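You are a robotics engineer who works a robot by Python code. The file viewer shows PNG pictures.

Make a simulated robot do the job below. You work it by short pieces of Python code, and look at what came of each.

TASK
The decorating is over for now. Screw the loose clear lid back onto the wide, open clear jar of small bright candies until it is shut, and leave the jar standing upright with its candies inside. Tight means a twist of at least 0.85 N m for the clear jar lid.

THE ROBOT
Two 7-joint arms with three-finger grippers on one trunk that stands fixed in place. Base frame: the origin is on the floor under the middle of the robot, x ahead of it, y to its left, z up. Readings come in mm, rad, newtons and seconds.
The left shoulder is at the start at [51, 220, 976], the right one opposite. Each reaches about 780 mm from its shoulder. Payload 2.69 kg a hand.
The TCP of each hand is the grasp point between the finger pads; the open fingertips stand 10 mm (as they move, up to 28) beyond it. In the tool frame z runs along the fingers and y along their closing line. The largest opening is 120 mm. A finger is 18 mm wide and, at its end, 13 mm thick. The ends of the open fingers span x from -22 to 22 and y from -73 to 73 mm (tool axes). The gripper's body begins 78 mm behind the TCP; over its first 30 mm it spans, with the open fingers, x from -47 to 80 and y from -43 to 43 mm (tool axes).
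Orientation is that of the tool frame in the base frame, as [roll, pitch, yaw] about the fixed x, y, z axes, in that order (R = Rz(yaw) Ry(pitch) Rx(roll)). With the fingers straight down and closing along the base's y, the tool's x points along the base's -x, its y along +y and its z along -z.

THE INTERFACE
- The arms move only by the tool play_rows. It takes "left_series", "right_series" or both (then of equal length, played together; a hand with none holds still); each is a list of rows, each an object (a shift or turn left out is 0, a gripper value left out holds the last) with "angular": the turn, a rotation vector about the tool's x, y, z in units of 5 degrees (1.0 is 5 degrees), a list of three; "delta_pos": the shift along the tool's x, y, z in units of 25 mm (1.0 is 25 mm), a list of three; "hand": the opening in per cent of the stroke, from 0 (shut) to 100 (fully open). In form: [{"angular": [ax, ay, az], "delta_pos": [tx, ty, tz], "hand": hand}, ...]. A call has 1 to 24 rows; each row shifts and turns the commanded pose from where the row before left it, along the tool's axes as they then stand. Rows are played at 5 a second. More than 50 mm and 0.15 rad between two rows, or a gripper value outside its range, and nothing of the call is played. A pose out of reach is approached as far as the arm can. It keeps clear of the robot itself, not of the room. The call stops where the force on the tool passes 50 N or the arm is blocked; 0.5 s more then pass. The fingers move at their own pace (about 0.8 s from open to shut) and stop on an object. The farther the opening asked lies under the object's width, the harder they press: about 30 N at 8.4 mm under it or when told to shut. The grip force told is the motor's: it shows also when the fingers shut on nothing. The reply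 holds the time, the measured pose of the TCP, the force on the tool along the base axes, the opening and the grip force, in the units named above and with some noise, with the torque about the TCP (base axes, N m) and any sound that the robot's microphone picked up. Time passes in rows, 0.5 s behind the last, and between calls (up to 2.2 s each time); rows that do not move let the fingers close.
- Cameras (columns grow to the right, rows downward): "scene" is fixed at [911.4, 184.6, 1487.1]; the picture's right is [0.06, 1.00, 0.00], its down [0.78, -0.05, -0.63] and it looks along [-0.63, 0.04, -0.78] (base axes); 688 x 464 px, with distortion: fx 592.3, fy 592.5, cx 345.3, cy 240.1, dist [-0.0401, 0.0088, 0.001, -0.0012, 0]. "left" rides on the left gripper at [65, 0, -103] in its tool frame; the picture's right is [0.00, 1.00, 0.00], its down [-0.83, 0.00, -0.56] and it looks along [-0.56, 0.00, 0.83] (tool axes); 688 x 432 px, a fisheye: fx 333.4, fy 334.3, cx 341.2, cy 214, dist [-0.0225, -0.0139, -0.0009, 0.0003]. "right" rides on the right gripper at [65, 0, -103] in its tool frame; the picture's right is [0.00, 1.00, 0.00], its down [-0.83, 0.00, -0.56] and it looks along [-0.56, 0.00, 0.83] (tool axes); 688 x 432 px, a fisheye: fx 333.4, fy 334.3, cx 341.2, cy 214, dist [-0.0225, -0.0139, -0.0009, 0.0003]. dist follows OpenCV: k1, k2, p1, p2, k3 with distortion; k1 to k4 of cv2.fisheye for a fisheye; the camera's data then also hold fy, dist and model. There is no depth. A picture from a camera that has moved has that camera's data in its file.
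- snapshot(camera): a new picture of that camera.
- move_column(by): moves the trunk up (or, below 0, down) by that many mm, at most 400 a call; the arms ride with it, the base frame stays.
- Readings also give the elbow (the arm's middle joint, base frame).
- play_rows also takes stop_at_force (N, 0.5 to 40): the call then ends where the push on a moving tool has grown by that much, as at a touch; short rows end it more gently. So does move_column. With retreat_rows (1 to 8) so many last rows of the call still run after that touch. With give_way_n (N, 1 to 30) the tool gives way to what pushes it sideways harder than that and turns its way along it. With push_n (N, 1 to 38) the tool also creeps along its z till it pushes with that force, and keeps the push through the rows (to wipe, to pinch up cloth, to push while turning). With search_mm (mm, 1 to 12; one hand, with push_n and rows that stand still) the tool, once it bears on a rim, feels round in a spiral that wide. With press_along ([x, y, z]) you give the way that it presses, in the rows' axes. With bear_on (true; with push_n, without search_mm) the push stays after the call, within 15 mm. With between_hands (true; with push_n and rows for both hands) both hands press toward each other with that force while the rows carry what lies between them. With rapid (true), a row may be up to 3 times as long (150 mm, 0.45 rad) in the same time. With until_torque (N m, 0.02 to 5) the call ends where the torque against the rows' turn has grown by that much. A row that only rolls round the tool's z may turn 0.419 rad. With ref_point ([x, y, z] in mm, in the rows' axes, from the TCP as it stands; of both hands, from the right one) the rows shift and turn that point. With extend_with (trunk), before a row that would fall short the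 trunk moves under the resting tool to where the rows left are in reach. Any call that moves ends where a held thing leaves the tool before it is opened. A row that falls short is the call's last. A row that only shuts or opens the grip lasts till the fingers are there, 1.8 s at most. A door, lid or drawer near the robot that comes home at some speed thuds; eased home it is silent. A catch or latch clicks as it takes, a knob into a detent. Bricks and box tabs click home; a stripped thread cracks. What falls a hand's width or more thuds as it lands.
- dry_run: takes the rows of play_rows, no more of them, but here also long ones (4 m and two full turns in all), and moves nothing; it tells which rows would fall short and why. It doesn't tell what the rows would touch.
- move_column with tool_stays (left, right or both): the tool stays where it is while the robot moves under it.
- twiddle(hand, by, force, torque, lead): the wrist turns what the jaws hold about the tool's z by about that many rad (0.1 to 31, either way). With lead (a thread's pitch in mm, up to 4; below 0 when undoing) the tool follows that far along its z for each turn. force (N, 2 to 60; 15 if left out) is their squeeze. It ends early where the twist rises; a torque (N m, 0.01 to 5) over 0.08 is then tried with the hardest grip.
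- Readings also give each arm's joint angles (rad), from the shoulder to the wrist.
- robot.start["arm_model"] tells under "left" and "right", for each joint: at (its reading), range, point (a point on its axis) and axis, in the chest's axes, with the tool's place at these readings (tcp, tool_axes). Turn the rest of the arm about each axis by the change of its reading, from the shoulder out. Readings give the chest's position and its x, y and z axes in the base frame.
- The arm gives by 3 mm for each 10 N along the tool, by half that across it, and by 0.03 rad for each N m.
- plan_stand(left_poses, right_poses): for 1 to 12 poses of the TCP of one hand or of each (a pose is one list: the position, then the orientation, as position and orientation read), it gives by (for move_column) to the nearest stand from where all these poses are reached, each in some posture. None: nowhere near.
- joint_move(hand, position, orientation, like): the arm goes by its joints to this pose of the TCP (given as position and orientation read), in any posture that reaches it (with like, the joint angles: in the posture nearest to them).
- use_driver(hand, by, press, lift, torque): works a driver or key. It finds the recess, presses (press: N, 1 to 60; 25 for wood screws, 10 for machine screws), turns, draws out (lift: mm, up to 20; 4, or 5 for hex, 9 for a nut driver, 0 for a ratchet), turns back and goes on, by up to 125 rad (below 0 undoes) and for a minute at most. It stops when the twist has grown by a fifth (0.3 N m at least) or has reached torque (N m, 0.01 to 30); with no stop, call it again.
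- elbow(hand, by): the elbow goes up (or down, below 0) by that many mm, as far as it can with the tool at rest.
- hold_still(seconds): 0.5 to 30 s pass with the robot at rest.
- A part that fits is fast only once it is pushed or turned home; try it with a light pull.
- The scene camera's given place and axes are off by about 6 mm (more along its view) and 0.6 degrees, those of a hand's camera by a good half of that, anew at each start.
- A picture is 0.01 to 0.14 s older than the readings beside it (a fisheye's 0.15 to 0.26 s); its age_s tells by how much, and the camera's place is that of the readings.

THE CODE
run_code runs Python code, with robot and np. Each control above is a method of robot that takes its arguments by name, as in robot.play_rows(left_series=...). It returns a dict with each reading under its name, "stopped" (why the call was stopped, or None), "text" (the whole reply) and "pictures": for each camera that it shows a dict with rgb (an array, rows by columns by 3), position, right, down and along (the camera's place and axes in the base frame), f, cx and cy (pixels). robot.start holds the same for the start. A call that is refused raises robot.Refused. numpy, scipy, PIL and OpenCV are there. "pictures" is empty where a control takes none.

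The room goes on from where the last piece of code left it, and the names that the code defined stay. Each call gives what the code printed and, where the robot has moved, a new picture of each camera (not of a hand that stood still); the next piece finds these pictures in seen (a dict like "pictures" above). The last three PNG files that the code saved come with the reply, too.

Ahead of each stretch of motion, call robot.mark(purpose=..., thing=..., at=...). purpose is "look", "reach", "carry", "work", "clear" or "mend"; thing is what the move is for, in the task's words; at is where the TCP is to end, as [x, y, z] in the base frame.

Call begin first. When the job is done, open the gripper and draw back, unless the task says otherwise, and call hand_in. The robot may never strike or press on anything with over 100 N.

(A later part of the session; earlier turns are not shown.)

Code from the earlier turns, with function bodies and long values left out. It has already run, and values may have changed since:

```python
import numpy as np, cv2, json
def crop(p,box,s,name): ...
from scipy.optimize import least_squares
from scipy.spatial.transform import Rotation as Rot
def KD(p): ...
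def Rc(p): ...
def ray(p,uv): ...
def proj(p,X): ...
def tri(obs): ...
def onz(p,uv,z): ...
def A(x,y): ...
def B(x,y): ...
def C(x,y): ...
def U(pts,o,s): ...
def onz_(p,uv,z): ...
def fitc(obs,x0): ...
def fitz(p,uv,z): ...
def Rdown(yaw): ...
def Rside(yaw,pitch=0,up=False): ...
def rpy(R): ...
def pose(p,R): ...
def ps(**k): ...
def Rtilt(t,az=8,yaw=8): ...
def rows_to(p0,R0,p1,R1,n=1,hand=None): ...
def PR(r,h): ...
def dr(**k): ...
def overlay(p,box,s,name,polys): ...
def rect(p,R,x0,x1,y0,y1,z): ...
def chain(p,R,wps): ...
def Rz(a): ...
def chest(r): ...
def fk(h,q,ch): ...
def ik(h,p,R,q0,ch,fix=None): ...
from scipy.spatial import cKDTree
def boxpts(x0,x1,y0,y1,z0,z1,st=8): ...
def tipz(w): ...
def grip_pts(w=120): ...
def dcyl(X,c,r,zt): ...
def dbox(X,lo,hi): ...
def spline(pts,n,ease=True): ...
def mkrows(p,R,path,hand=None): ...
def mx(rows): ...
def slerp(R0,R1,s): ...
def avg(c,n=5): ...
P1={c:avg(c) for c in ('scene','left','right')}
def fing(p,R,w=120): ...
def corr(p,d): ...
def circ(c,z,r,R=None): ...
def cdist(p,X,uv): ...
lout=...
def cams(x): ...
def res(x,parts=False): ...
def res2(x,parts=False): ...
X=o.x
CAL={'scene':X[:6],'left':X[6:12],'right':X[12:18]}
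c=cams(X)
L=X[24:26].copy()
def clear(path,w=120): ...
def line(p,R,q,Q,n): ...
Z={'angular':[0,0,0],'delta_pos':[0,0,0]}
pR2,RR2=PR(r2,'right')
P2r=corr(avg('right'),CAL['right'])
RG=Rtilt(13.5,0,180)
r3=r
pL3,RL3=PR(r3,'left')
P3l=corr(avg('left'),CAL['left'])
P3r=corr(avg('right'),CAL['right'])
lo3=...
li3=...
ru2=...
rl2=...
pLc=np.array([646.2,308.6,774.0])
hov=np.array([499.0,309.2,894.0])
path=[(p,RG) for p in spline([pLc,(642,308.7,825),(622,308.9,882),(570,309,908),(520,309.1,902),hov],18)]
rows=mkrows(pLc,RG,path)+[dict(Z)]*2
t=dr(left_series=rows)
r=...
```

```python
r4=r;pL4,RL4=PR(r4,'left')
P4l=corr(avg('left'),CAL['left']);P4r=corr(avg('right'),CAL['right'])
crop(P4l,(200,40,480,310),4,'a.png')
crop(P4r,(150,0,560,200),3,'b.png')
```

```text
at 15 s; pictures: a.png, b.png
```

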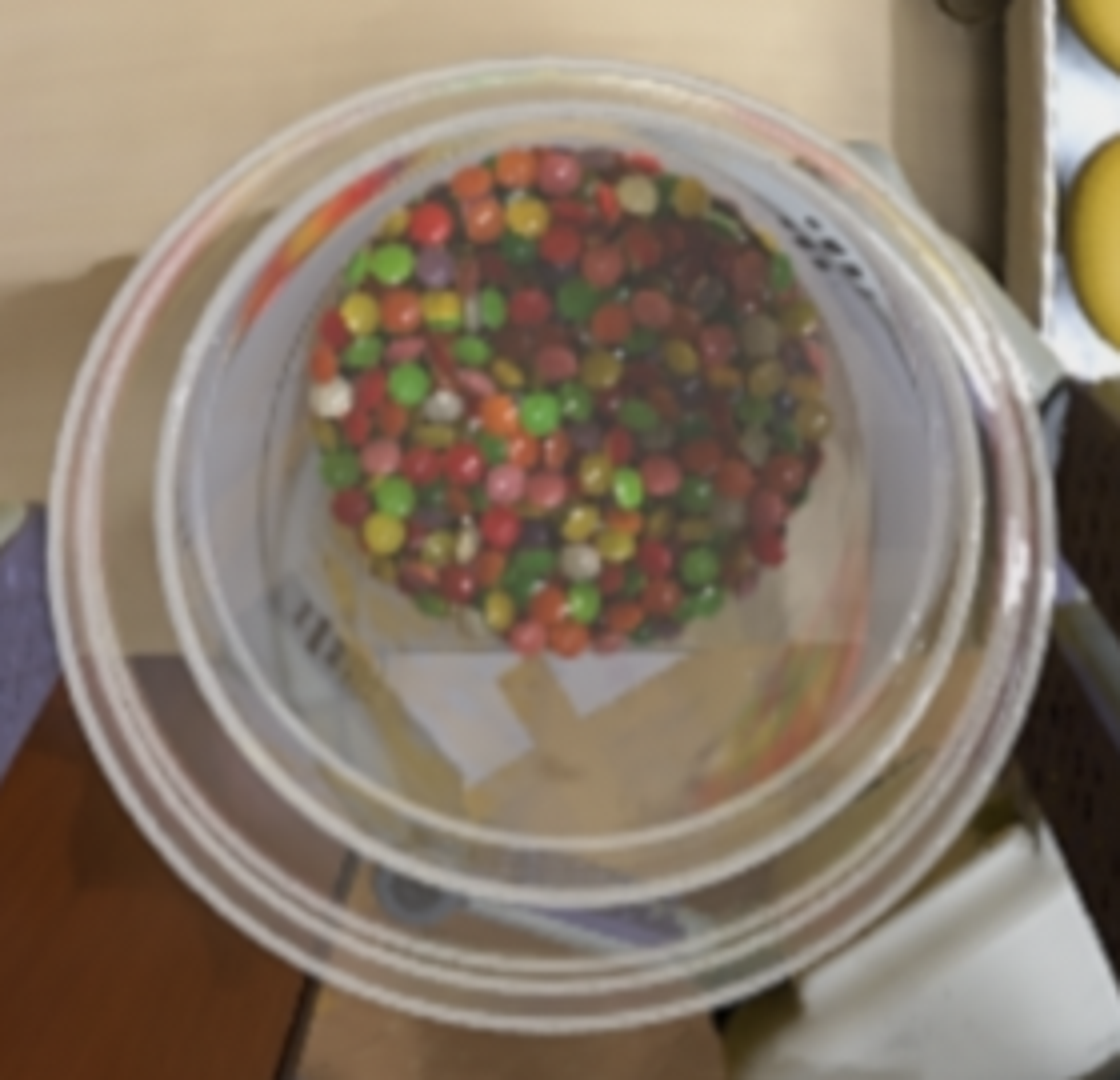

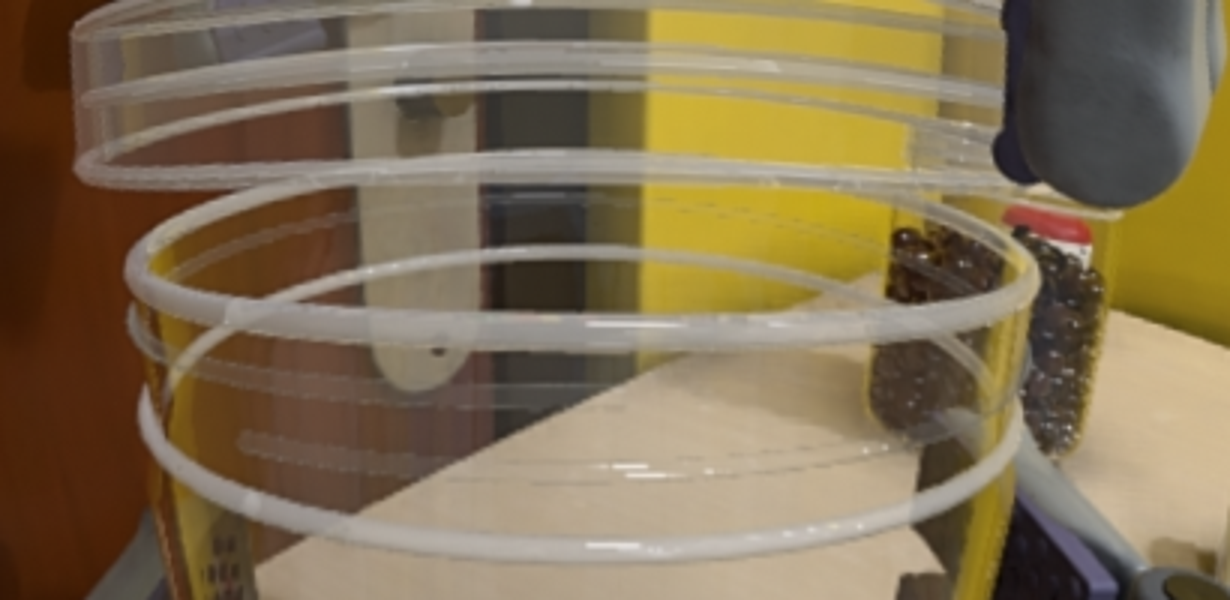

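```python
jt=U([(570,110),(440,128),(320,190),(225,290),(175,400),(162,500),(190,635),(260,760),(360,848),(470,892),(570,902),(700,876),(820,803),(915,688),(965,560),(970,450),(930,320),(850,210),(750,145),(660,118)],(200,40),4)
lt=U([(550,62),(400,84),(270,150),(155,272),(82,415),(55,560),(75,700),(145,835),(262,946),(400,1008),(550,1027),(700,1004),(850,931),(965,815),(1033,670),(1050,560),(1027,400),(953,260),(845,152),(700,81)],(200,40),4)
lb=U([(113,550),(135,680),(200,810),(290,895),(420,952),(560,967),(700,942),(830,872),(930,760)],(200,40),4)
rb=U([(86,168),(140,142),(230,116),(370,94),(500,85),(620,84),(760,92),(880,108),(970,127),(960,183),(850,178),(760,174),(600,167),(450,168),(330,173),(220,177),(140,178)],(150,0),3)
def f(x,parts=False):
    Rl_=Rot.from_rotvec([x[3],x[4],0]).as_matrix();top=x[:3]+Rl_[:,2]*x[9]
    cr_=dict(P4r);cr_['position']=P4r['position']+x[11:14]
    e=[cdist(P4l,circ(top[:2],top[2],x[10],Rl_),lt),cdist(P4l,circ(x[:2],x[2],x[5],Rl_),lb),cdist(cr_,circ(x[:2],x[2],x[5],Rl_),rb),
       cdist(P4l,circ(x[6:8],x[8],x[14]),jt),cdist(cr_,circ(x[6:8],x[8],x[14]),ru2),x[11:14]/3,[(x[14]-47.4)/.5]]
    return e if parts else np.concatenate(e)
o_=least_squares(f,[503,309,869,0,0,50,503,308,860,13.5,50,0,0,0,47.4]);x=o_.x
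print('lid bottom',x[:3],'tilt',np.degrees(x[3:5]),'r',x[5],x[10],'h',x[9]);print('jar',x[6:9],x[14],'cam shift',x[11:14]);print([np.std(e).round(2) for e in f(x,True)])
print('offset',x[6:9]-x[:3]); print(RL4.T@(seen['left']['position']-pL4))
fit4=x.copy()
```

```text
lid bottom [500.73 311.05 871.01] tilt [ 0.57 -0.58] r 48.405641477673825 52.535701415046546 h 6.4886134359843455
jar [503.16 309.64 859.34] 47.28974086288673 cam shift [-0.98  0.5  -0.78]
[np.float64(1.1), np.float64(1.01), np.float64(0.97), np.float64(1.03), np.float64(0.68), np.float64(0.22), np.float64(0.0)]
offset [  2.43  -1.41 -11.67]
[  65.23   -1.4  -104.03]
at 15 s; pictures: none, as the robot has not moved
```

```python
def f2(x): return np.r_[f(x),(x[9]-13.8)/.1,(x[5]-x[10])/.3]
o_=least_squares(f2,[503,309,869,0,0,50,503,308,860,13.5,50,0,0,0,47.4]);x=o_.x
print('lid bottom',x[:3],'tilt',np.degrees(x[3:5]),'r',x[5],x[10],'h',x[9]);print('jar',x[6:9],x[14],'cam shift',x[11:14]);print([np.sqrt(np.mean(np.square(e))).round(2) for e in f(x,True)])
print('offset',x[6:9]-x[:3])
for z in (881,883):print('top',z,fitz(P4l,lt,z))
for z in (867,869):print('bot',z,fitz(P4l,lb,z))
for z in (859,861):print('jar',z,fitz(P4l,jt,z))
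Rl_=Rot.from_rotvec([x[3],x[4],0]).as_matrix();top=x[:3]+Rl_[:,2]*x[9];cr_=dict(P4r);cr_['position']=P4r['position']+x[11:14]
pol=[(circ(top[:2],top[2],x[10],Rl_),'red'),(circ(x[:2],x[2],x[5],Rl_),'blue'),(circ(x[6:8],x[8],x[14]),'lime')]
overlay(P4l,(200,40,480,310),4,'a.png',pol);overlay(cr_,(150,0,560,200),3,'b.png',pol)
```

```text
lid bottom [502.6  310.98 870.24] tilt [ 0.42 -0.44] r 49.943913922041716 49.903114708750145 h 13.771333176985626
jar [503.09 309.58 858.72] 47.43390745622459 cam shift [-1.08  0.25 -1.41]
[np.float64(1.15), np.float64(1.94), np.float64(0.72), np.float64(1.03), np.float64(0.68), np.float64(0.34), np.float64(0.07)]
offset [  0.49  -1.39 -11.52]
top 881 (array([501.9, 311.2,  51. ]), np.float64(0.51))
top 883 (array([502.5, 311.2,  50.2]), np.float64(0.51))
bot 867 (array([498.8, 311.9,  49. ]), np.float64(0.41))
bot 869 (array([499.4, 311.9,  48.3]), np.float64(0.41))
jar 859 (array([503.1, 309.6,  47.4]), np.float64(0.54))
jar 861 (array([503.6, 309.6,  46.8]), np.float64(0.53))
at 15 s; pictures: a.png, b.png
```

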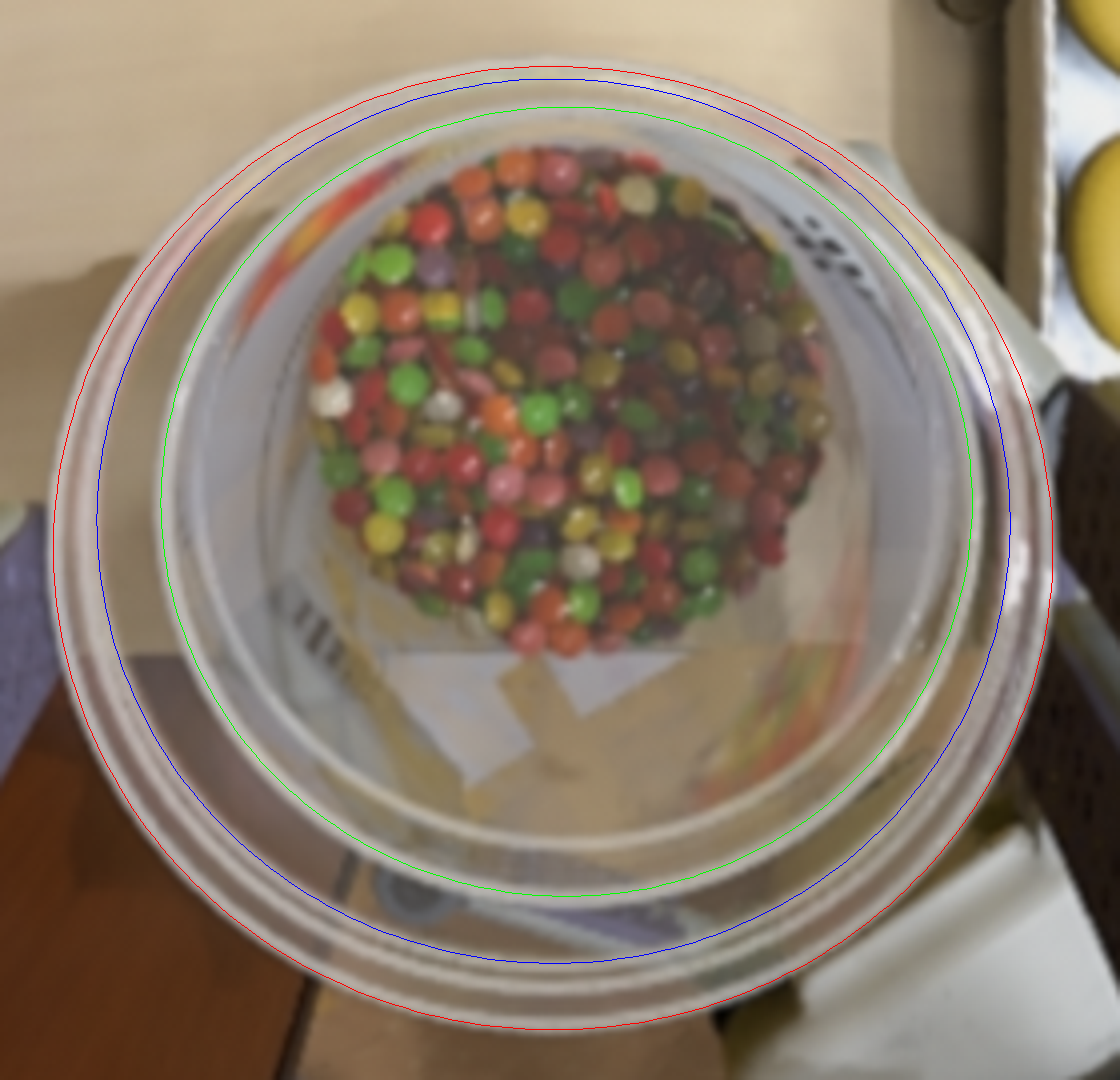

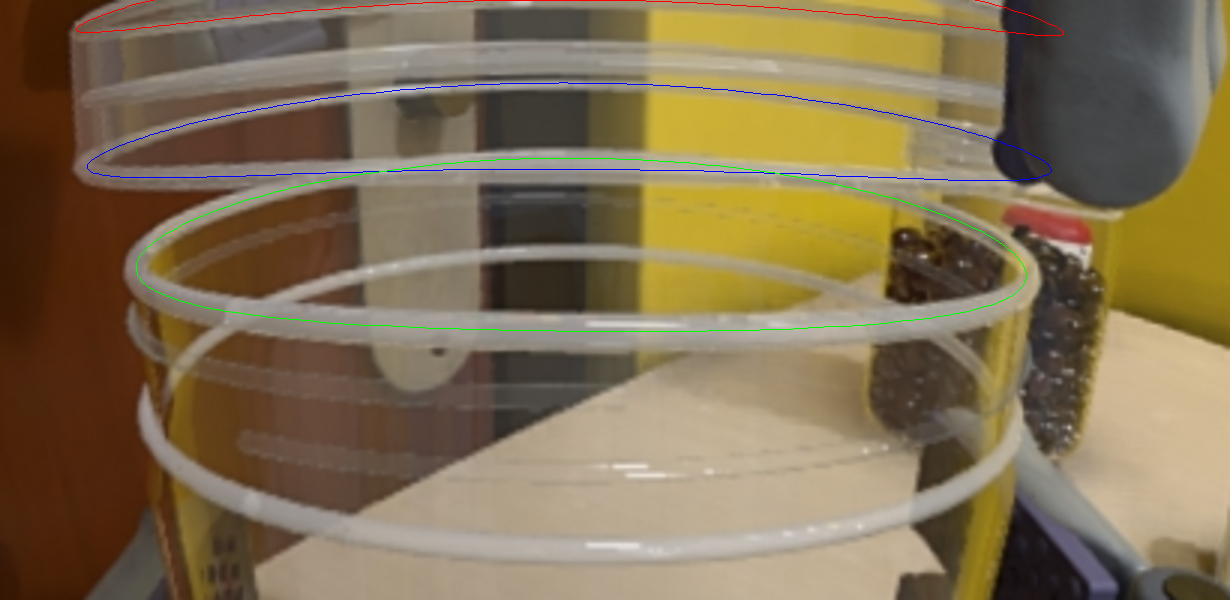

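```python
p0=pL4.copy();RG2=Rot.from_rotvec(np.radians([-0.3,0.3,0])).as_matrix()@RG
dz=np.cumsum([2,3,3,2,1.5,1.5]+[1]*12)
path=[(p0+np.r_[np.array([0.5,-1.4])*min(1,(i+1)/3),-d],slerp(RG,RG2,min(1,(i+1)/3))) for i,d in enumerate(dz)]
rows=mkrows(p0,RG,path);t=dr(left_series=rows);print(t);assert t.startswith('every')
robot.mark(purpose='carry',thing='clear lid',at=[500.5,308.1,874])
r=robot.play_rows(left_series=rows,stop_at_force=5);print(r['text'])
P5r=corr(avg('right',3),CAL['right']);crop(P5r,(150,0,560,200),3,'b.png')
```

```text
every row is in reach
time_s: 18.5
left_position: [500.2, 309.0, 876.9]
left_orientation: [3.136, -0.235, 0.004]
left_contact_force: [0.4, -0.6, 0.6]
left_torque: [0.07, 0.01, -0.02]
left_gripper_width: 103.4
left_finger_force: 29.5
left_joint angles: [2.92, -0.284, -0.653, 1.646, 0.85, -0.974, 2.325]
left_elbow: [247.7, 156.1, 1183.2]
right_position: [498.6, 304.0, 813.6]
right_orientation: [3.019, -1.559, 0.791]
right_contact_force: [-0.5, 1.6, 0.5]
right_torque: [-0.01, -0.15, 0.08]
right_gripper_width: 96.7
right_finger_force: 30.1
right_joint angles: [1.29, -0.361, 1.819, 1.143, -0.688, 0.702, 1.377]
right_elbow: [250.2, -92.7, 804.4]
left joints allow a turn about the tool's z of: [5.411, -0.698]
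trunk travel left (down, up): [-347.0, 91.0]
chest position: [34.7, 1.0, 985.0]
chest axes: [[0.8983, 0.0, -0.4393], [0.0, 1.0, 0.0], [0.4393, 0.0, 0.8983]]
stopped in row 13 (left hand): the force on the tool changed by as much as was asked; the commanded pose now lies on the row's line, as far along as the tool got
at 18 s; pictures: scene, left, b.png
```

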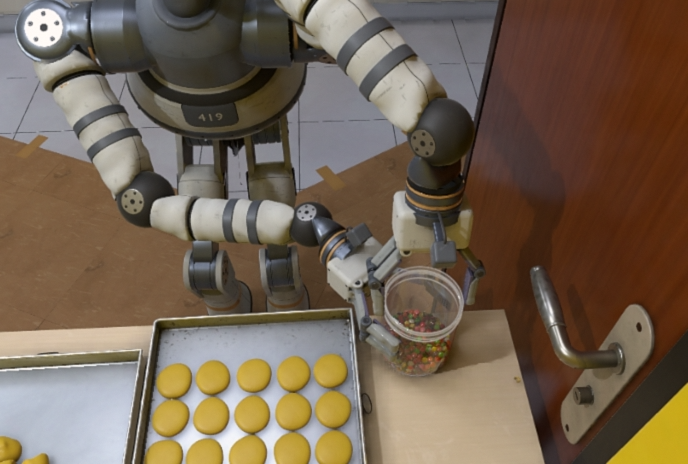

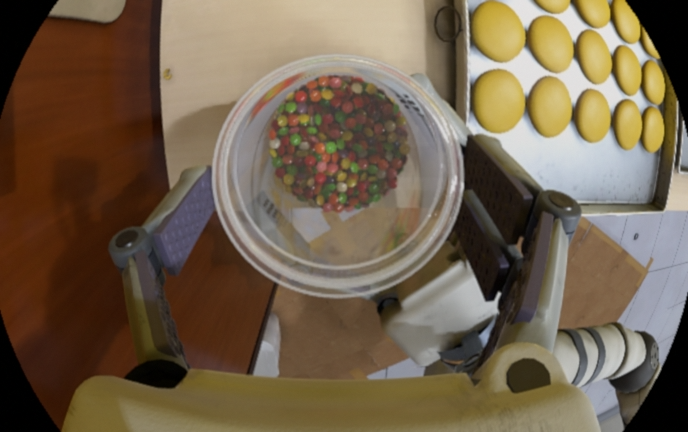

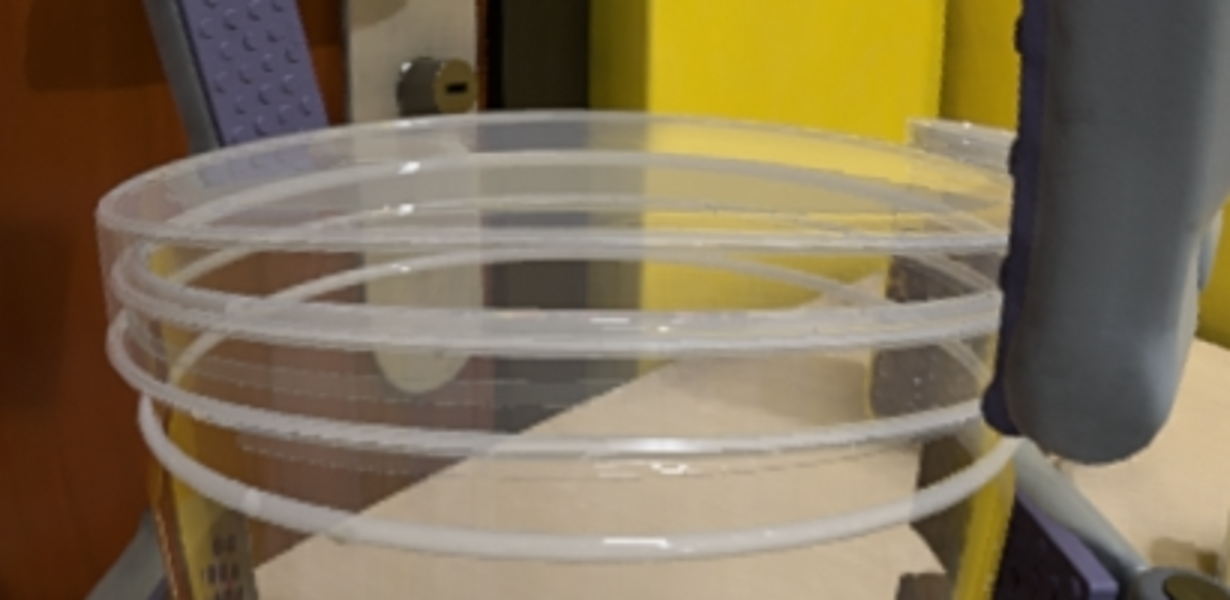

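```python
r5=r;p5,R5=PR(r5,'left')
ax=p5+np.array([3.0,0,0])
def turn_path(p,R,ax,angs): return [(ax+Rz(-np.degrees(a))@(p-ax),Rz(-np.degrees(a))@R) for a in angs]
full=turn_path(p5,R5,ax,np.linspace(0,5.1,25)[1:])
print(clear(full,103.4),dr(left_series=mkrows(p5,R5,full)))
TR=cKDTree(pR2+grip_pts(96.7)@RR2.T);G=grip_pts(103.4)
hh=[round(TR.query(a+G@A_.T)[0].min()) for a,A_ in full];print(hh)
path=turn_path(p5,R5,ax,np.cumsum([.03,.07,.11]+[.145]*21))
rows=mkrows(p5,R5,path);t=dr(left_series=rows);print(t)
if t.startswith('every') and min(hh)>7:
    robot.mark(purpose='work',thing='clear lid',at=(path[-1][0]-[0,0,2]).round(1).tolist())
    r=robot.play_rows(left_series=rows,push_n=6,press_along=(R5.T@[0,0,-1.]).tolist(),until_torque=0.45);print(r['text'])
    P6r=corr(avg('right',3),CAL['right']);crop(P6r,(150,0,560,200),3,'b.png')
```

```text
{'jar': -0.0, 'dark': 163.3, 'door': 67.0, 'handle': 30.1, 'tray': 81.2, 'table': 105.3} every row is in reach
[17, 15, 15, 20, 22, 23, 25, 31, 27, 25, 22, 22, 22, 21, 20, 21, 22, 23, 21, 18, 19, 25, 21, 20]
every row is in reach
time_s: 23.9
left_position: [504.8, 307.1, 875.5]
left_orientation: [3.136, -0.233, 3.039]
left_contact_force: [3.5, -2.6, 5.5]
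left_torque: [0.01, 0.01, 0.1]
left_gripper_width: 103.4
left_finger_force: 30.3
left_joint angles: [2.707, 0.147, -0.054, 0.951, -0.112, -1.52, -0.227]
left_elbow: [291.1, 263.1, 1134.0]
right_position: [497.1, 305.5, 814.4]
right_orientation: [3.038, -1.555, 0.772]
right_contact_force: [-4.2, 0.8, 0.2]
right_torque: [-0.12, 0.03, -0.07]
right_gripper_width: 96.7
right_finger_force: 30.0
right_joint angles: [1.29, -0.363, 1.819, 1.143, -0.681, 0.707, 1.37]
right_elbow: [253.1, -91.9, 804.3]
left joints allow a turn about the tool's z of: [3.142, -3.665]
trunk travel left (down, up): [-347.0, 91.0]
chest position: [34.4, 0.7, 985.1]
chest axes: [[0.8985, 0.0001, -0.439], [0.0, 1.0, 0.0003], [0.439, -0.0002, 0.8985]]
at 24 s; pictures: scene, left, b.png
```

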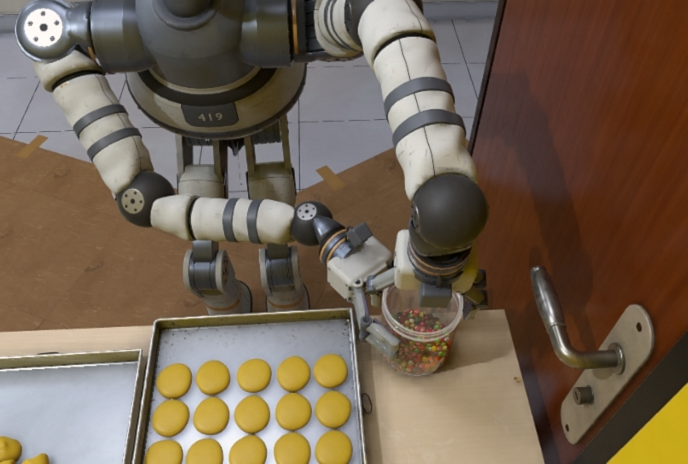

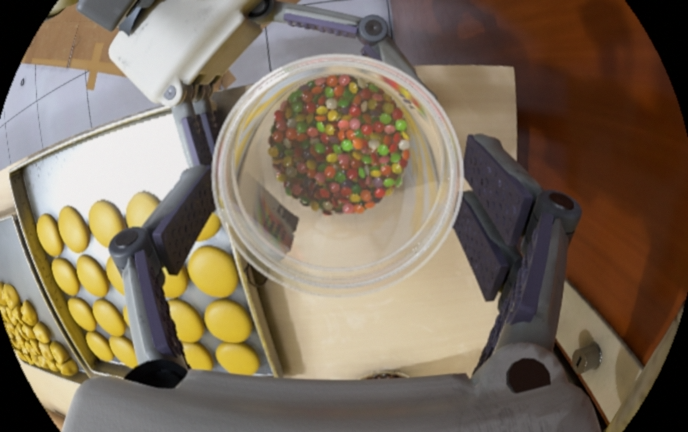

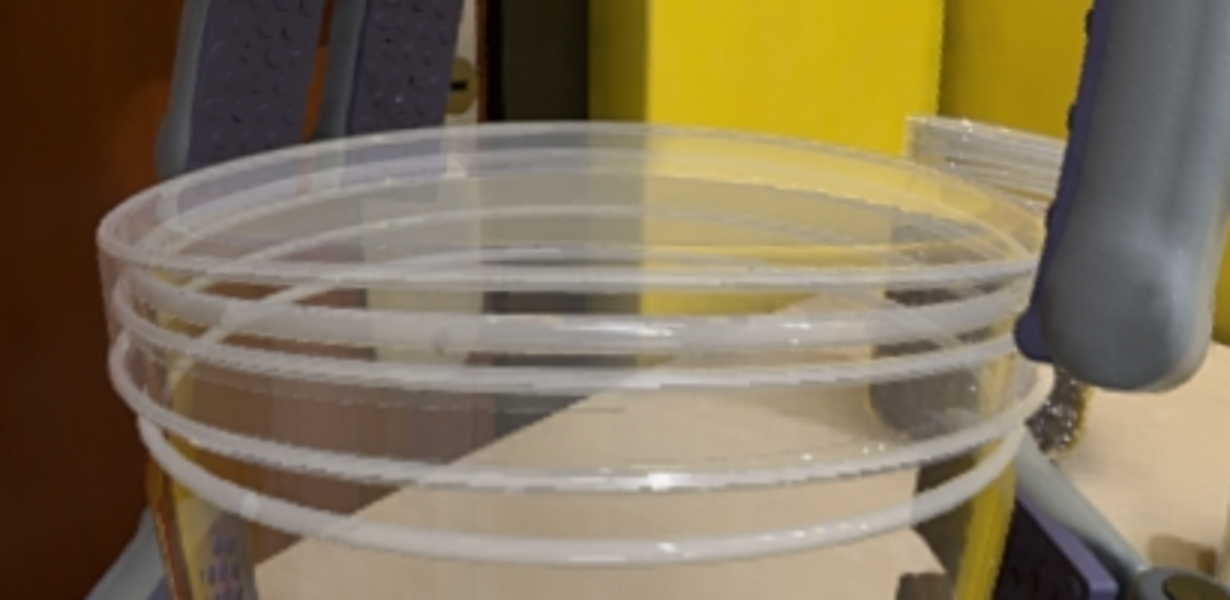

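```python
r6=r;p6,R6=PR(r6,'left')
off=Rz(-np.degrees(3.25))@np.array([3.6,-0.35,0])
ax=p6+off
steps=[.06,.11]+[.145]*6+[.12,.1]+[.085]*14
path=turn_path(p6,R6,ax,np.cumsum(steps))
path=[(p+np.array([1.1,-0.7,0])*min(1,(i+1)/5),R) for i,(p,R) in enumerate(path)]
rows=mkrows(p6,R6,path);t=dr(left_series=rows);print(sum(steps),t,clear(path,103.4),min(TR.query(a+G@A_.T)[0].min() for a,A_ in path))
if t.startswith('every'):
    robot.mark(purpose='work',thing='clear lid',at=(path[-1][0]-[0,0,1.5]).round(1).tolist())
    r=robot.play_rows(left_series=rows,push_n=5,press_along=(R6.T@[0,0,-1.]).tolist(),until_torque=0.35);print(r['text'])
    P7r=corr(avg('right',3),CAL['right']);crop(P7r,(150,0,560,200),3,'b.png')
```

```text
2.45 every row is in reach {'jar': 0.8, 'dark': 164.3, 'door': 100.7, 'handle': 41.4, 'tray': 77.8, 'table': 103.9} 15.862617703219
time_s: 29.1
left_position: [498.4, 307.0, 872.8]
left_orientation: [3.138, -0.23, 0.585]
left_contact_force: [1.4, 1.9, 3.9]
left_torque: [0.0, -0.15, 0.06]
left_gripper_width: 103.4
left_finger_force: 29.9
left_joint angles: [2.978, 0.597, 0.469, 1.634, -1.021, -1.1, -2.016]
left_elbow: [216.2, 374.7, 1161.4]
right_position: [497.9, 303.2, 813.0]
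right_orientation: [3.137, -1.555, 0.67]
right_contact_force: [-0.5, -2.4, -0.2]
right_torque: [-0.09, 0.01, -0.1]
right_gripper_width: 96.7
right_finger_force: 29.8
right_joint angles: [1.29, -0.363, 1.819, 1.143, -0.682, 0.707, 1.374]
right_elbow: [253.1, -91.9, 804.3]
left joints allow a turn about the tool's z of: [1.047, -4.887]
trunk travel left (down, up): [-347.0, 91.0]
chest position: [34.5, 0.8, 985.1]
chest axes: [[0.8985, 0.0001, -0.439], [0.0, 1.0, 0.0002], [0.439, -0.0001, 0.8985]]
at 29 s; pictures: scene, right, left, b.png
```

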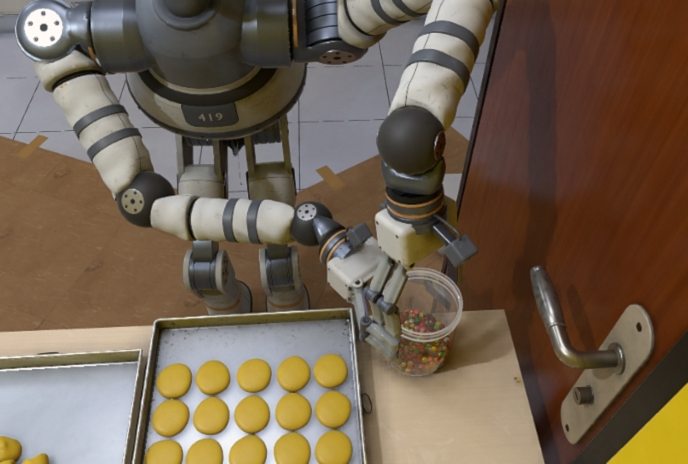

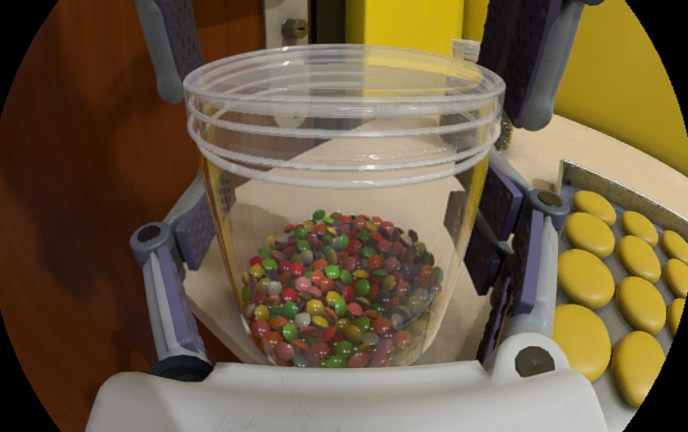

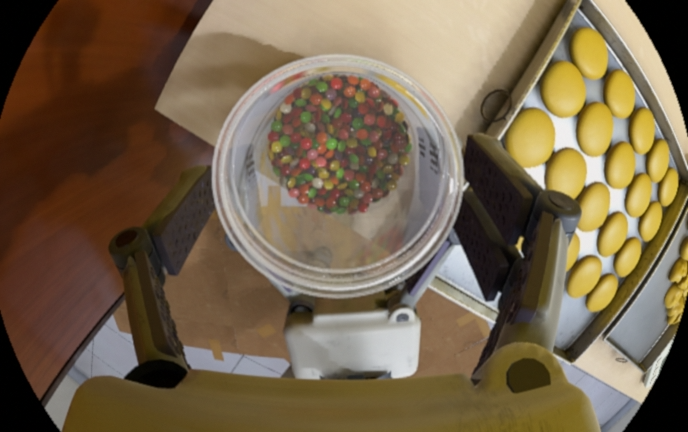

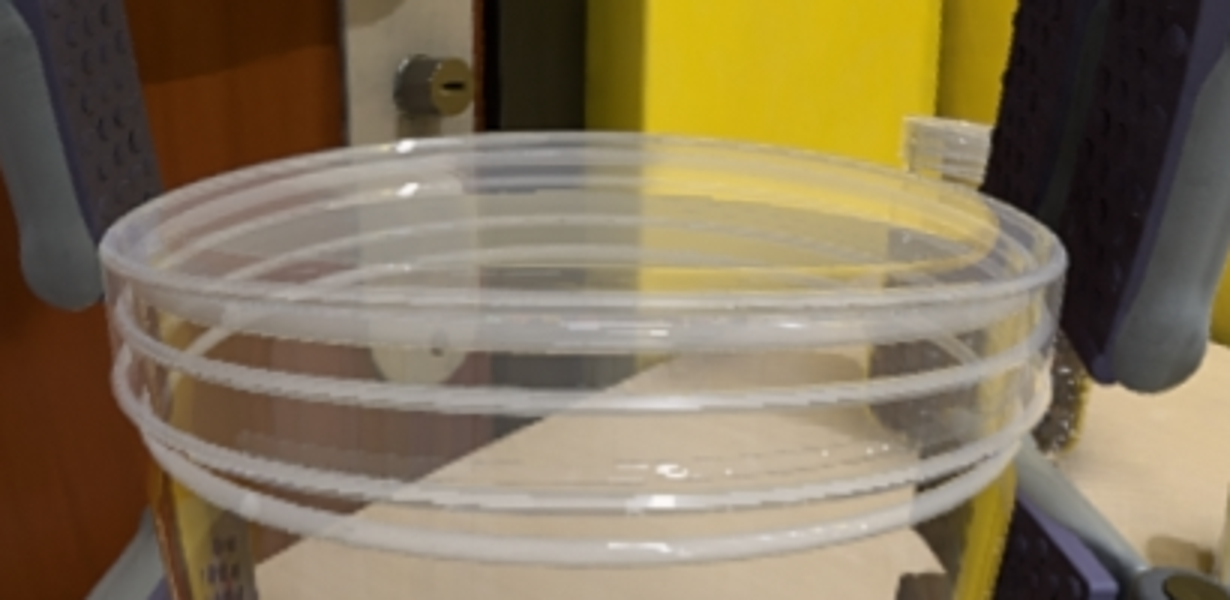

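```python
r7=r;p7,R7=PR(r7,'left')
t7=U([(104,250),(150,208),(240,172),(400,144),(560,134),(740,141),(880,165),(990,205),(1058,255),(1000,284),(880,295),(740,300),(560,300),(400,298),(240,288),(150,275)],(150,0),3)
b7=U([(120,385),(170,432),(260,466),(400,492),(560,503),(660,503),(800,493),(920,469),(1010,435),(1045,395)],(150,0),3)
for uv,rr in((t7,50.1),(b7,50.1),(ru2,47.4),(rl2,48.2)):
    o_=least_squares(lambda x:cdist(P7r,circ(x[:2],x[2],rr,Rot.from_rotvec([x[3],x[4],0]).as_matrix()),uv),[501,308,855,0,0]);print(o_.x[:3],np.degrees(o_.x[3:]),o_.fun.std())
crop(P1['right'],(425,22,510,72),12,'a.png')
```

```text
[503.05 308.14 863.84] [ 0.38 -0.29] 0.487171412868778
[501.44 306.57 852.57] [ 1.74 -1.63] 0.21337141239661706
[503.36 308.32 860.42] [0.15 0.14] 0.6534059592463064
[503.09 308.58 844.62] [0.42 0.1 ] 0.7981410581038968
at 29 s; pictures: a.png
```

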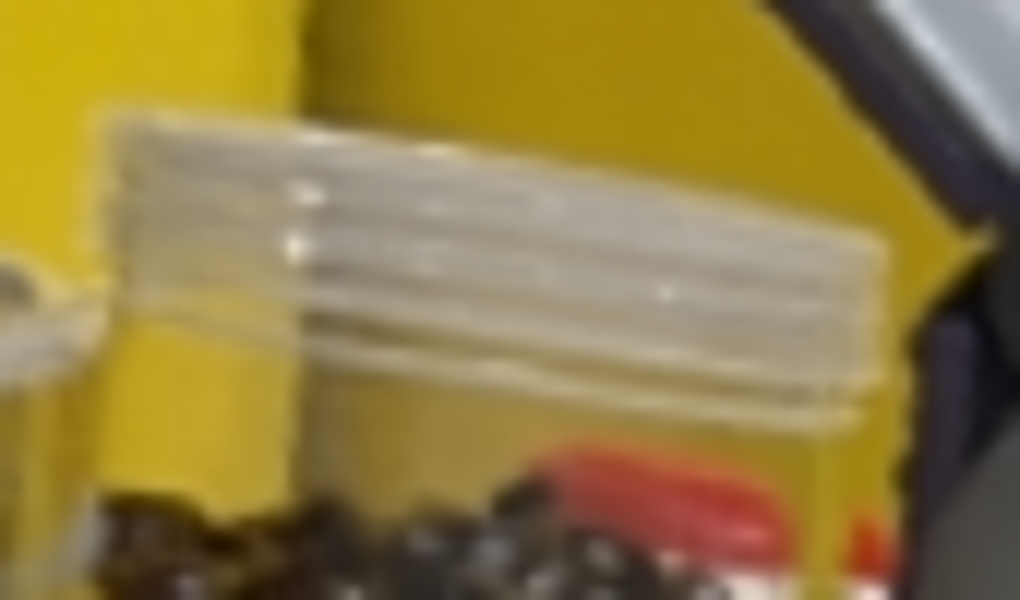

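```python
ax=p7+Rz(-np.degrees(5.7))@np.array([3.6,-0.35,0])
yaw7=np.degrees(r7['left_orientation'][2]);Rv=Rdown(180+yaw7)
print(np.degrees(Rot.from_matrix(R7.T@Rv).as_rotvec()))
v=np.ones(22);v[0]=v[-1]=.45;v[1]=v[-2]=.85;u=np.cumsum(v)/v.sum()
BK=2.9;path=[]
for s in u:
    k=min(1,s/0.7);k=3*k*k-2*k**3
    Q=Rz(np.degrees(BK*s))
    path.append((ax+Q@(p7-ax)*(1-k)+np.array([0.5,0.4,-5.3])*k,Q@slerp(R7,Rv,k)))
rows=[dict(Z,hand=96)]+mkrows(p7,R7,path)+[dict(Z,hand=74)]
G2=grip_pts(115.2);hh=min(TR.query(a+G2@A_.T)[0].min() for a,A_ in path)
t=dr(left_series=rows);print(mx(rows),t,clear(path,115.2),hh,path[-1][0])
if t.startswith('every') and hh>7:
    robot.mark(purpose='work',thing='clear lid',at=path[-1][0].round(1).tolist())
    r=robot.play_rows(left_series=rows);print(r['text'])
    P8r=corr(avg('right',3),CAL['right']);crop(P8r,(150,0,560,200),3,'b.png')
```

```text
[  0.2  -13.18  -0.02]
(np.float64(0.763848892027514), np.float64(0.14281529543695196)) every row is in reach {'jar': 7.1, 'dark': 161.5, 'door': 90.7, 'handle': 34.2, 'tray': 78.2, 'table': 105.1} 13.403888507248482 [502.1  309.09 867.5 ]
time_s: 35.7
left_position: [503.2, 308.0, 866.6]
left_orientation: [3.14, -0.003, -2.796]
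left_contact_force: [0.1, 0.8, 0.6]
left_torque: [0.04, 0.01, 0.03]
left_gripper_width: 103.4
left_finger_force: 29.6
left_joint angles: [2.89, 0.421, 0.264, 1.34, -0.529, -1.196, 0.496]
left_elbow: [244.0, 330.9, 1164.7]
right_position: [498.4, 303.5, 812.9]
right_orientation: [3.036, -1.555, 0.775]
right_contact_force: [1.3, -0.7, 1.2]
right_torque: [-0.07, -0.05, 0.0]
right_gripper_width: 96.7
right_finger_force: 29.6
right_joint angles: [1.29, -0.361, 1.819, 1.14, -0.684, 0.703, 1.375]
right_elbow: [250.6, -91.0, 804.4]
left joints allow a turn about the tool's z of: [3.84, -3.316]
trunk travel left (down, up): [-347.0, 91.0]
chest position: [34.6, 1.0, 985.5]
chest axes: [[0.8988, 0.0, -0.4384], [0.0, 1.0, 0.0], [0.4384, 0.0, 0.8988]]
at 36 s; pictures: scene, right, left, b.png
```

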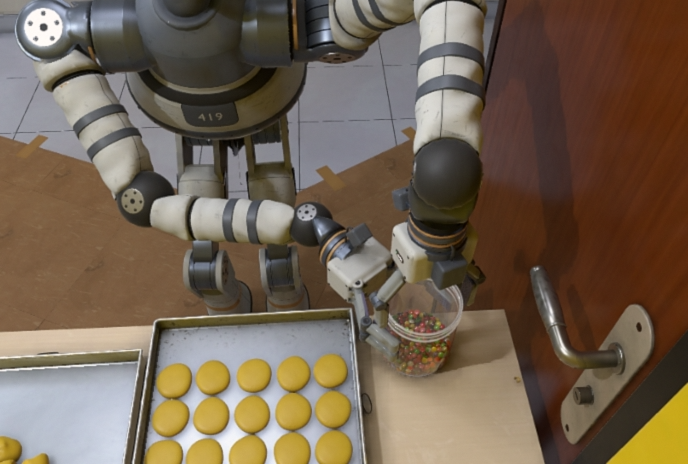

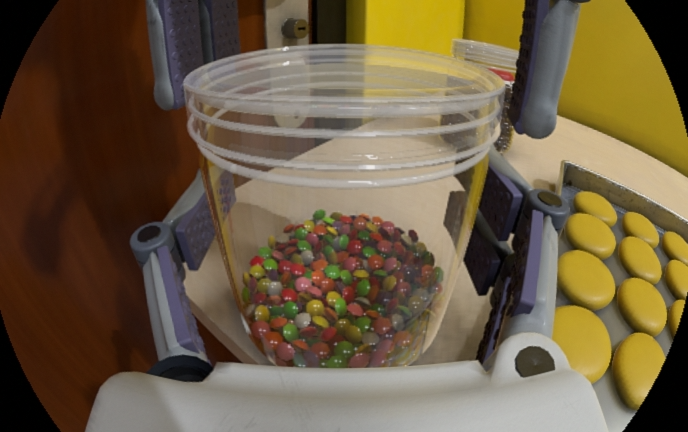

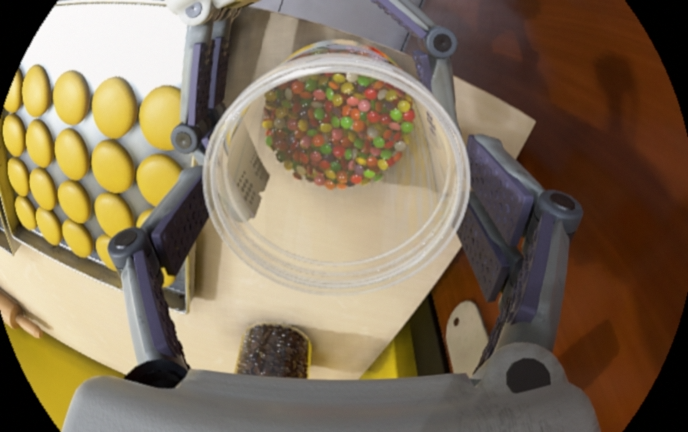

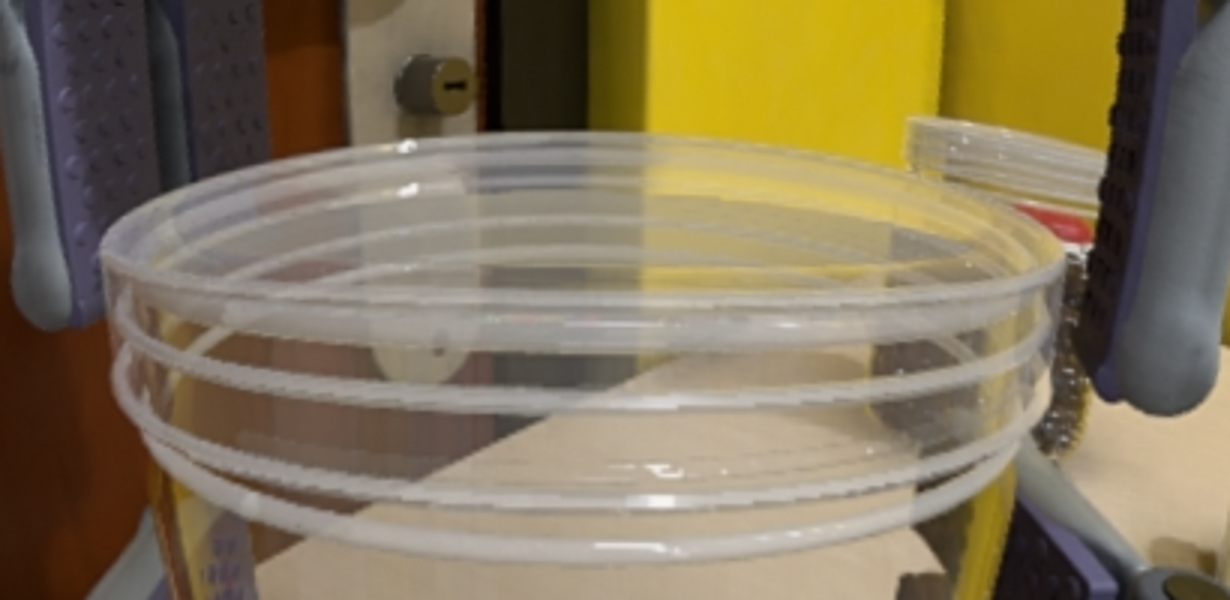

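```python
r8=r;p8,R8=PR(r8,'left')
def roll(steps): return [{'angular':[0,0,float(np.degrees(a)/5)],'delta_pos':[0,0,float(a*4/(2*np.pi)/25)]} for a in steps]
rows=roll([.05]+[.095]*23);t=dr(left_series=rows);print(t);assert t.startswith('every')
robot.mark(purpose='work',thing='clear lid',at=[503,308,865.5])
r=robot.play_rows(left_series=rows,until_torque=0.4);print(r['text'])
P9r=corr(avg('right',3),CAL['right']);crop(P9r,(150,0,560,200),3,'b.png')
```

```text
every row is in reach
time_s: 37.0
left_position: [502.6, 307.6, 864.0]
left_orientation: [3.139, -0.003, -3.036]
left_contact_force: [-0.6, 0.3, -0.4]
left_torque: [-0.03, -0.02, -0.62]
left_gripper_width: 103.4
left_finger_force: 29.6
left_joint angles: [2.885, 0.445, 0.3, 1.346, -0.572, -1.206, 0.283]
left_elbow: [245.8, 337.5, 1158.5]
right_position: [497.9, 303.3, 813.0]
right_orientation: [3.036, -1.555, 0.784]
right_contact_force: [1.1, -1.4, 0.0]
right_torque: [-0.05, 0.02, 0.6]
right_gripper_width: 96.7
right_finger_force: 29.5
right_joint angles: [1.293, -0.356, 1.817, 1.148, -0.675, 0.696, 1.37]
right_elbow: [249.6, -91.6, 804.5]
left joints allow a turn about the tool's z of: [3.491, -3.665]
trunk travel left (down, up): [-348.0, 90.0]
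chest position: [34.7, 0.9, 985.5]
chest axes: [[0.8987, 0.0001, -0.4386], [0.0, 1.0, 0.0001], [0.4386, -0.0001, 0.8987]]
stopped in row 5 (left hand): the torque grew by the amount asked; the commanded pose is now the measured one
at 37 s; pictures: scene, left, b.png
```

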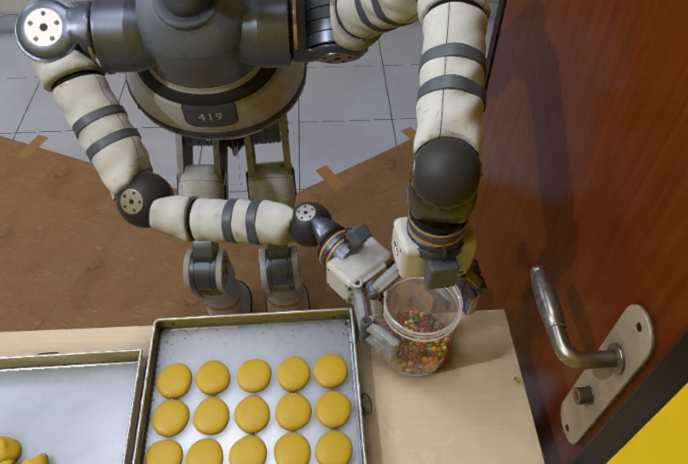

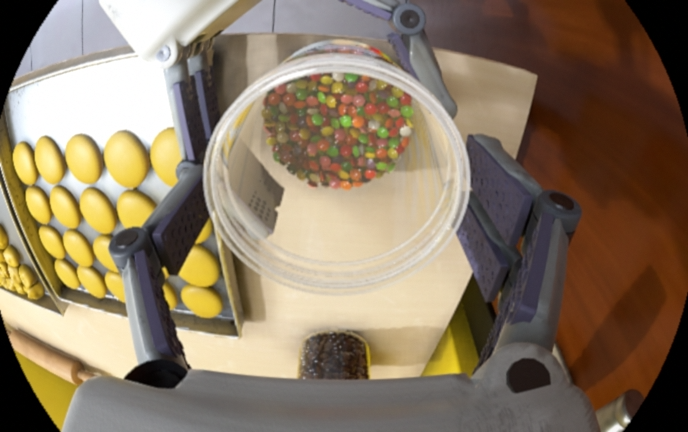

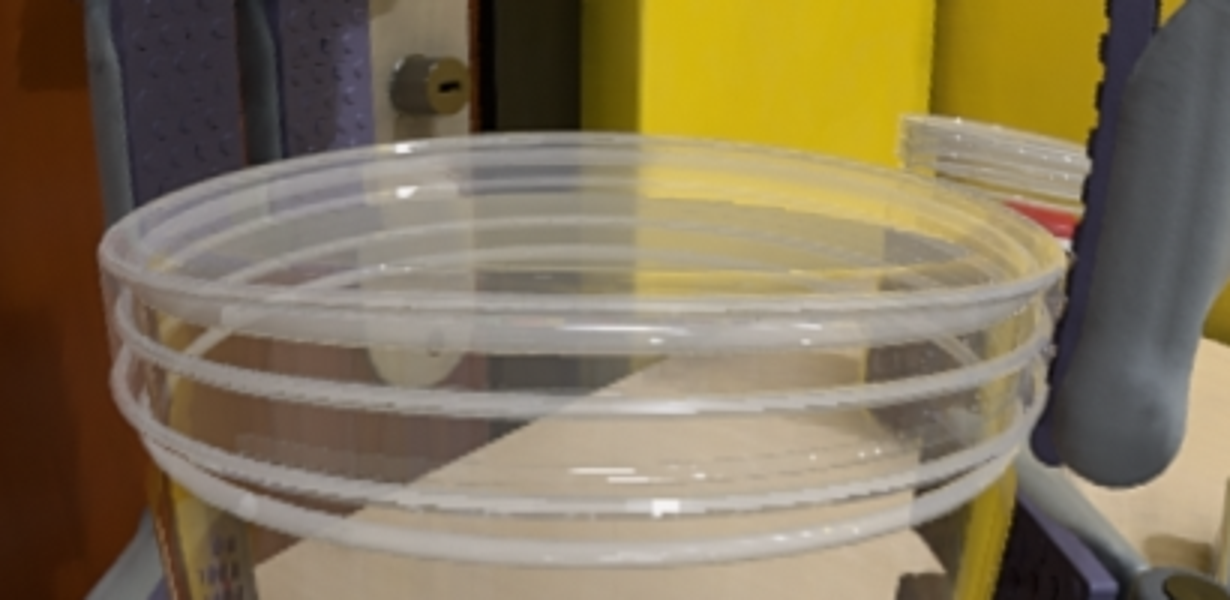

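```python
robot.mark(purpose='work',thing='clear lid',at=[502.6,307.6,865])
r=robot.play_rows(left_series=roll([.03,.03,.03,.02,.02]),until_torque=2.1);print(r['text'])
```

```text
time_s: 38.3
left_position: [502.7, 307.2, 866.3]
left_orientation: [3.14, -0.003, -3.124]
left_contact_force: [0.1, -1.7, -0.2]
left_torque: [0.03, -0.04, 0.71]
left_gripper_width: 103.4
left_finger_force: 30.0
left_joint angles: [2.88, 0.452, 0.316, 1.342, -0.588, -1.213, 0.204]
left_elbow: [244.5, 339.0, 1159.9]
right_position: [498.2, 303.1, 812.9]
right_orientation: [2.934, -1.552, 0.839]
right_contact_force: [0.0, 2.1, 0.4]
right_torque: [-0.09, 0.0, -0.76]
right_gripper_width: 96.7
right_finger_force: 29.7
right_joint angles: [1.281, -0.382, 1.82, 1.127, -0.703, 0.744, 1.377]
right_elbow: [248.3, -85.8, 806.0]
left joints allow a turn about the tool's z of: [3.491, -3.665]
trunk travel left (down, up): [-348.0, 90.0]
chest position: [34.7, 1.0, 985.5]
chest axes: [[0.8987, 0.0, -0.4386], [0.0, 1.0, 0.0], [0.4386, 0.0, 0.8987]]
at 38 s; pictures: scene, right, left
```

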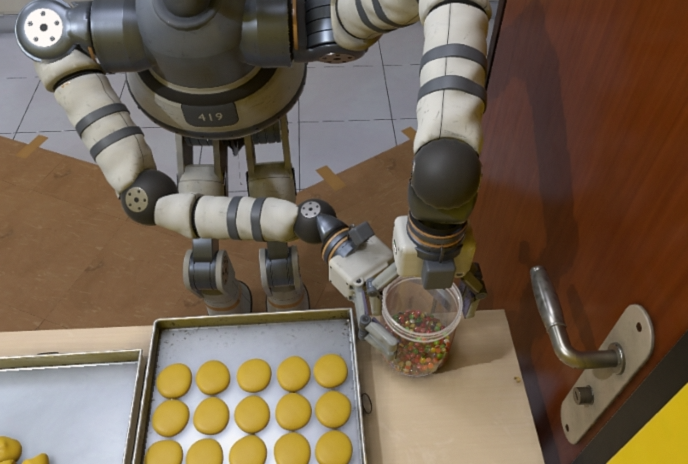

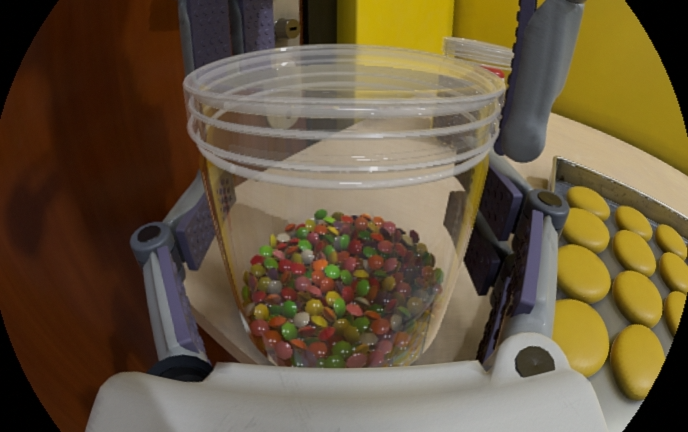

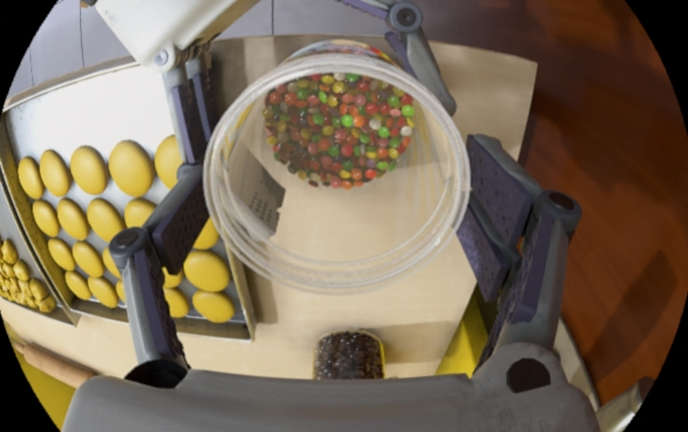

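```python
r=robot.play_rows(left_series=roll([.03,.03,.03,.02,.02]),until_torque=0.8);print(r['text'])
```

```text
time_s: 39.5
left_position: [502.2, 307.3, 866.3]
left_orientation: [3.138, -0.006, 3.034]
left_contact_force: [0.1, -2.9, -0.1]
left_torque: [0.01, -0.01, 0.92]
left_gripper_width: 103.4
left_finger_force: 29.4
left_joint angles: [2.876, 0.468, 0.337, 1.346, -0.613, -1.222, 0.093]
left_elbow: [243.8, 340.3, 1156.4]
right_position: [498.1, 303.6, 813.2]
right_orientation: [2.812, -1.552, 0.958]
right_contact_force: [0.8, 2.5, 0.6]
right_torque: [-0.17, -0.01, -0.91]
right_gripper_width: 96.2
right_finger_force: 28.4
right_joint angles: [1.281, -0.387, 1.82, 1.122, -0.703, 0.747, 1.375]
right_elbow: [248.0, -84.1, 805.7]
left joints allow a turn about the tool's z of: [3.316, -3.84]
trunk travel left (down, up): [-348.0, 90.0]
chest position: [34.7, 1.0, 985.5]
chest axes: [[0.8987, 0.0, -0.4386], [0.0, 1.0, 0.0], [0.4386, 0.0, 0.8987]]
at 39 s; pictures: scene, right, left
```

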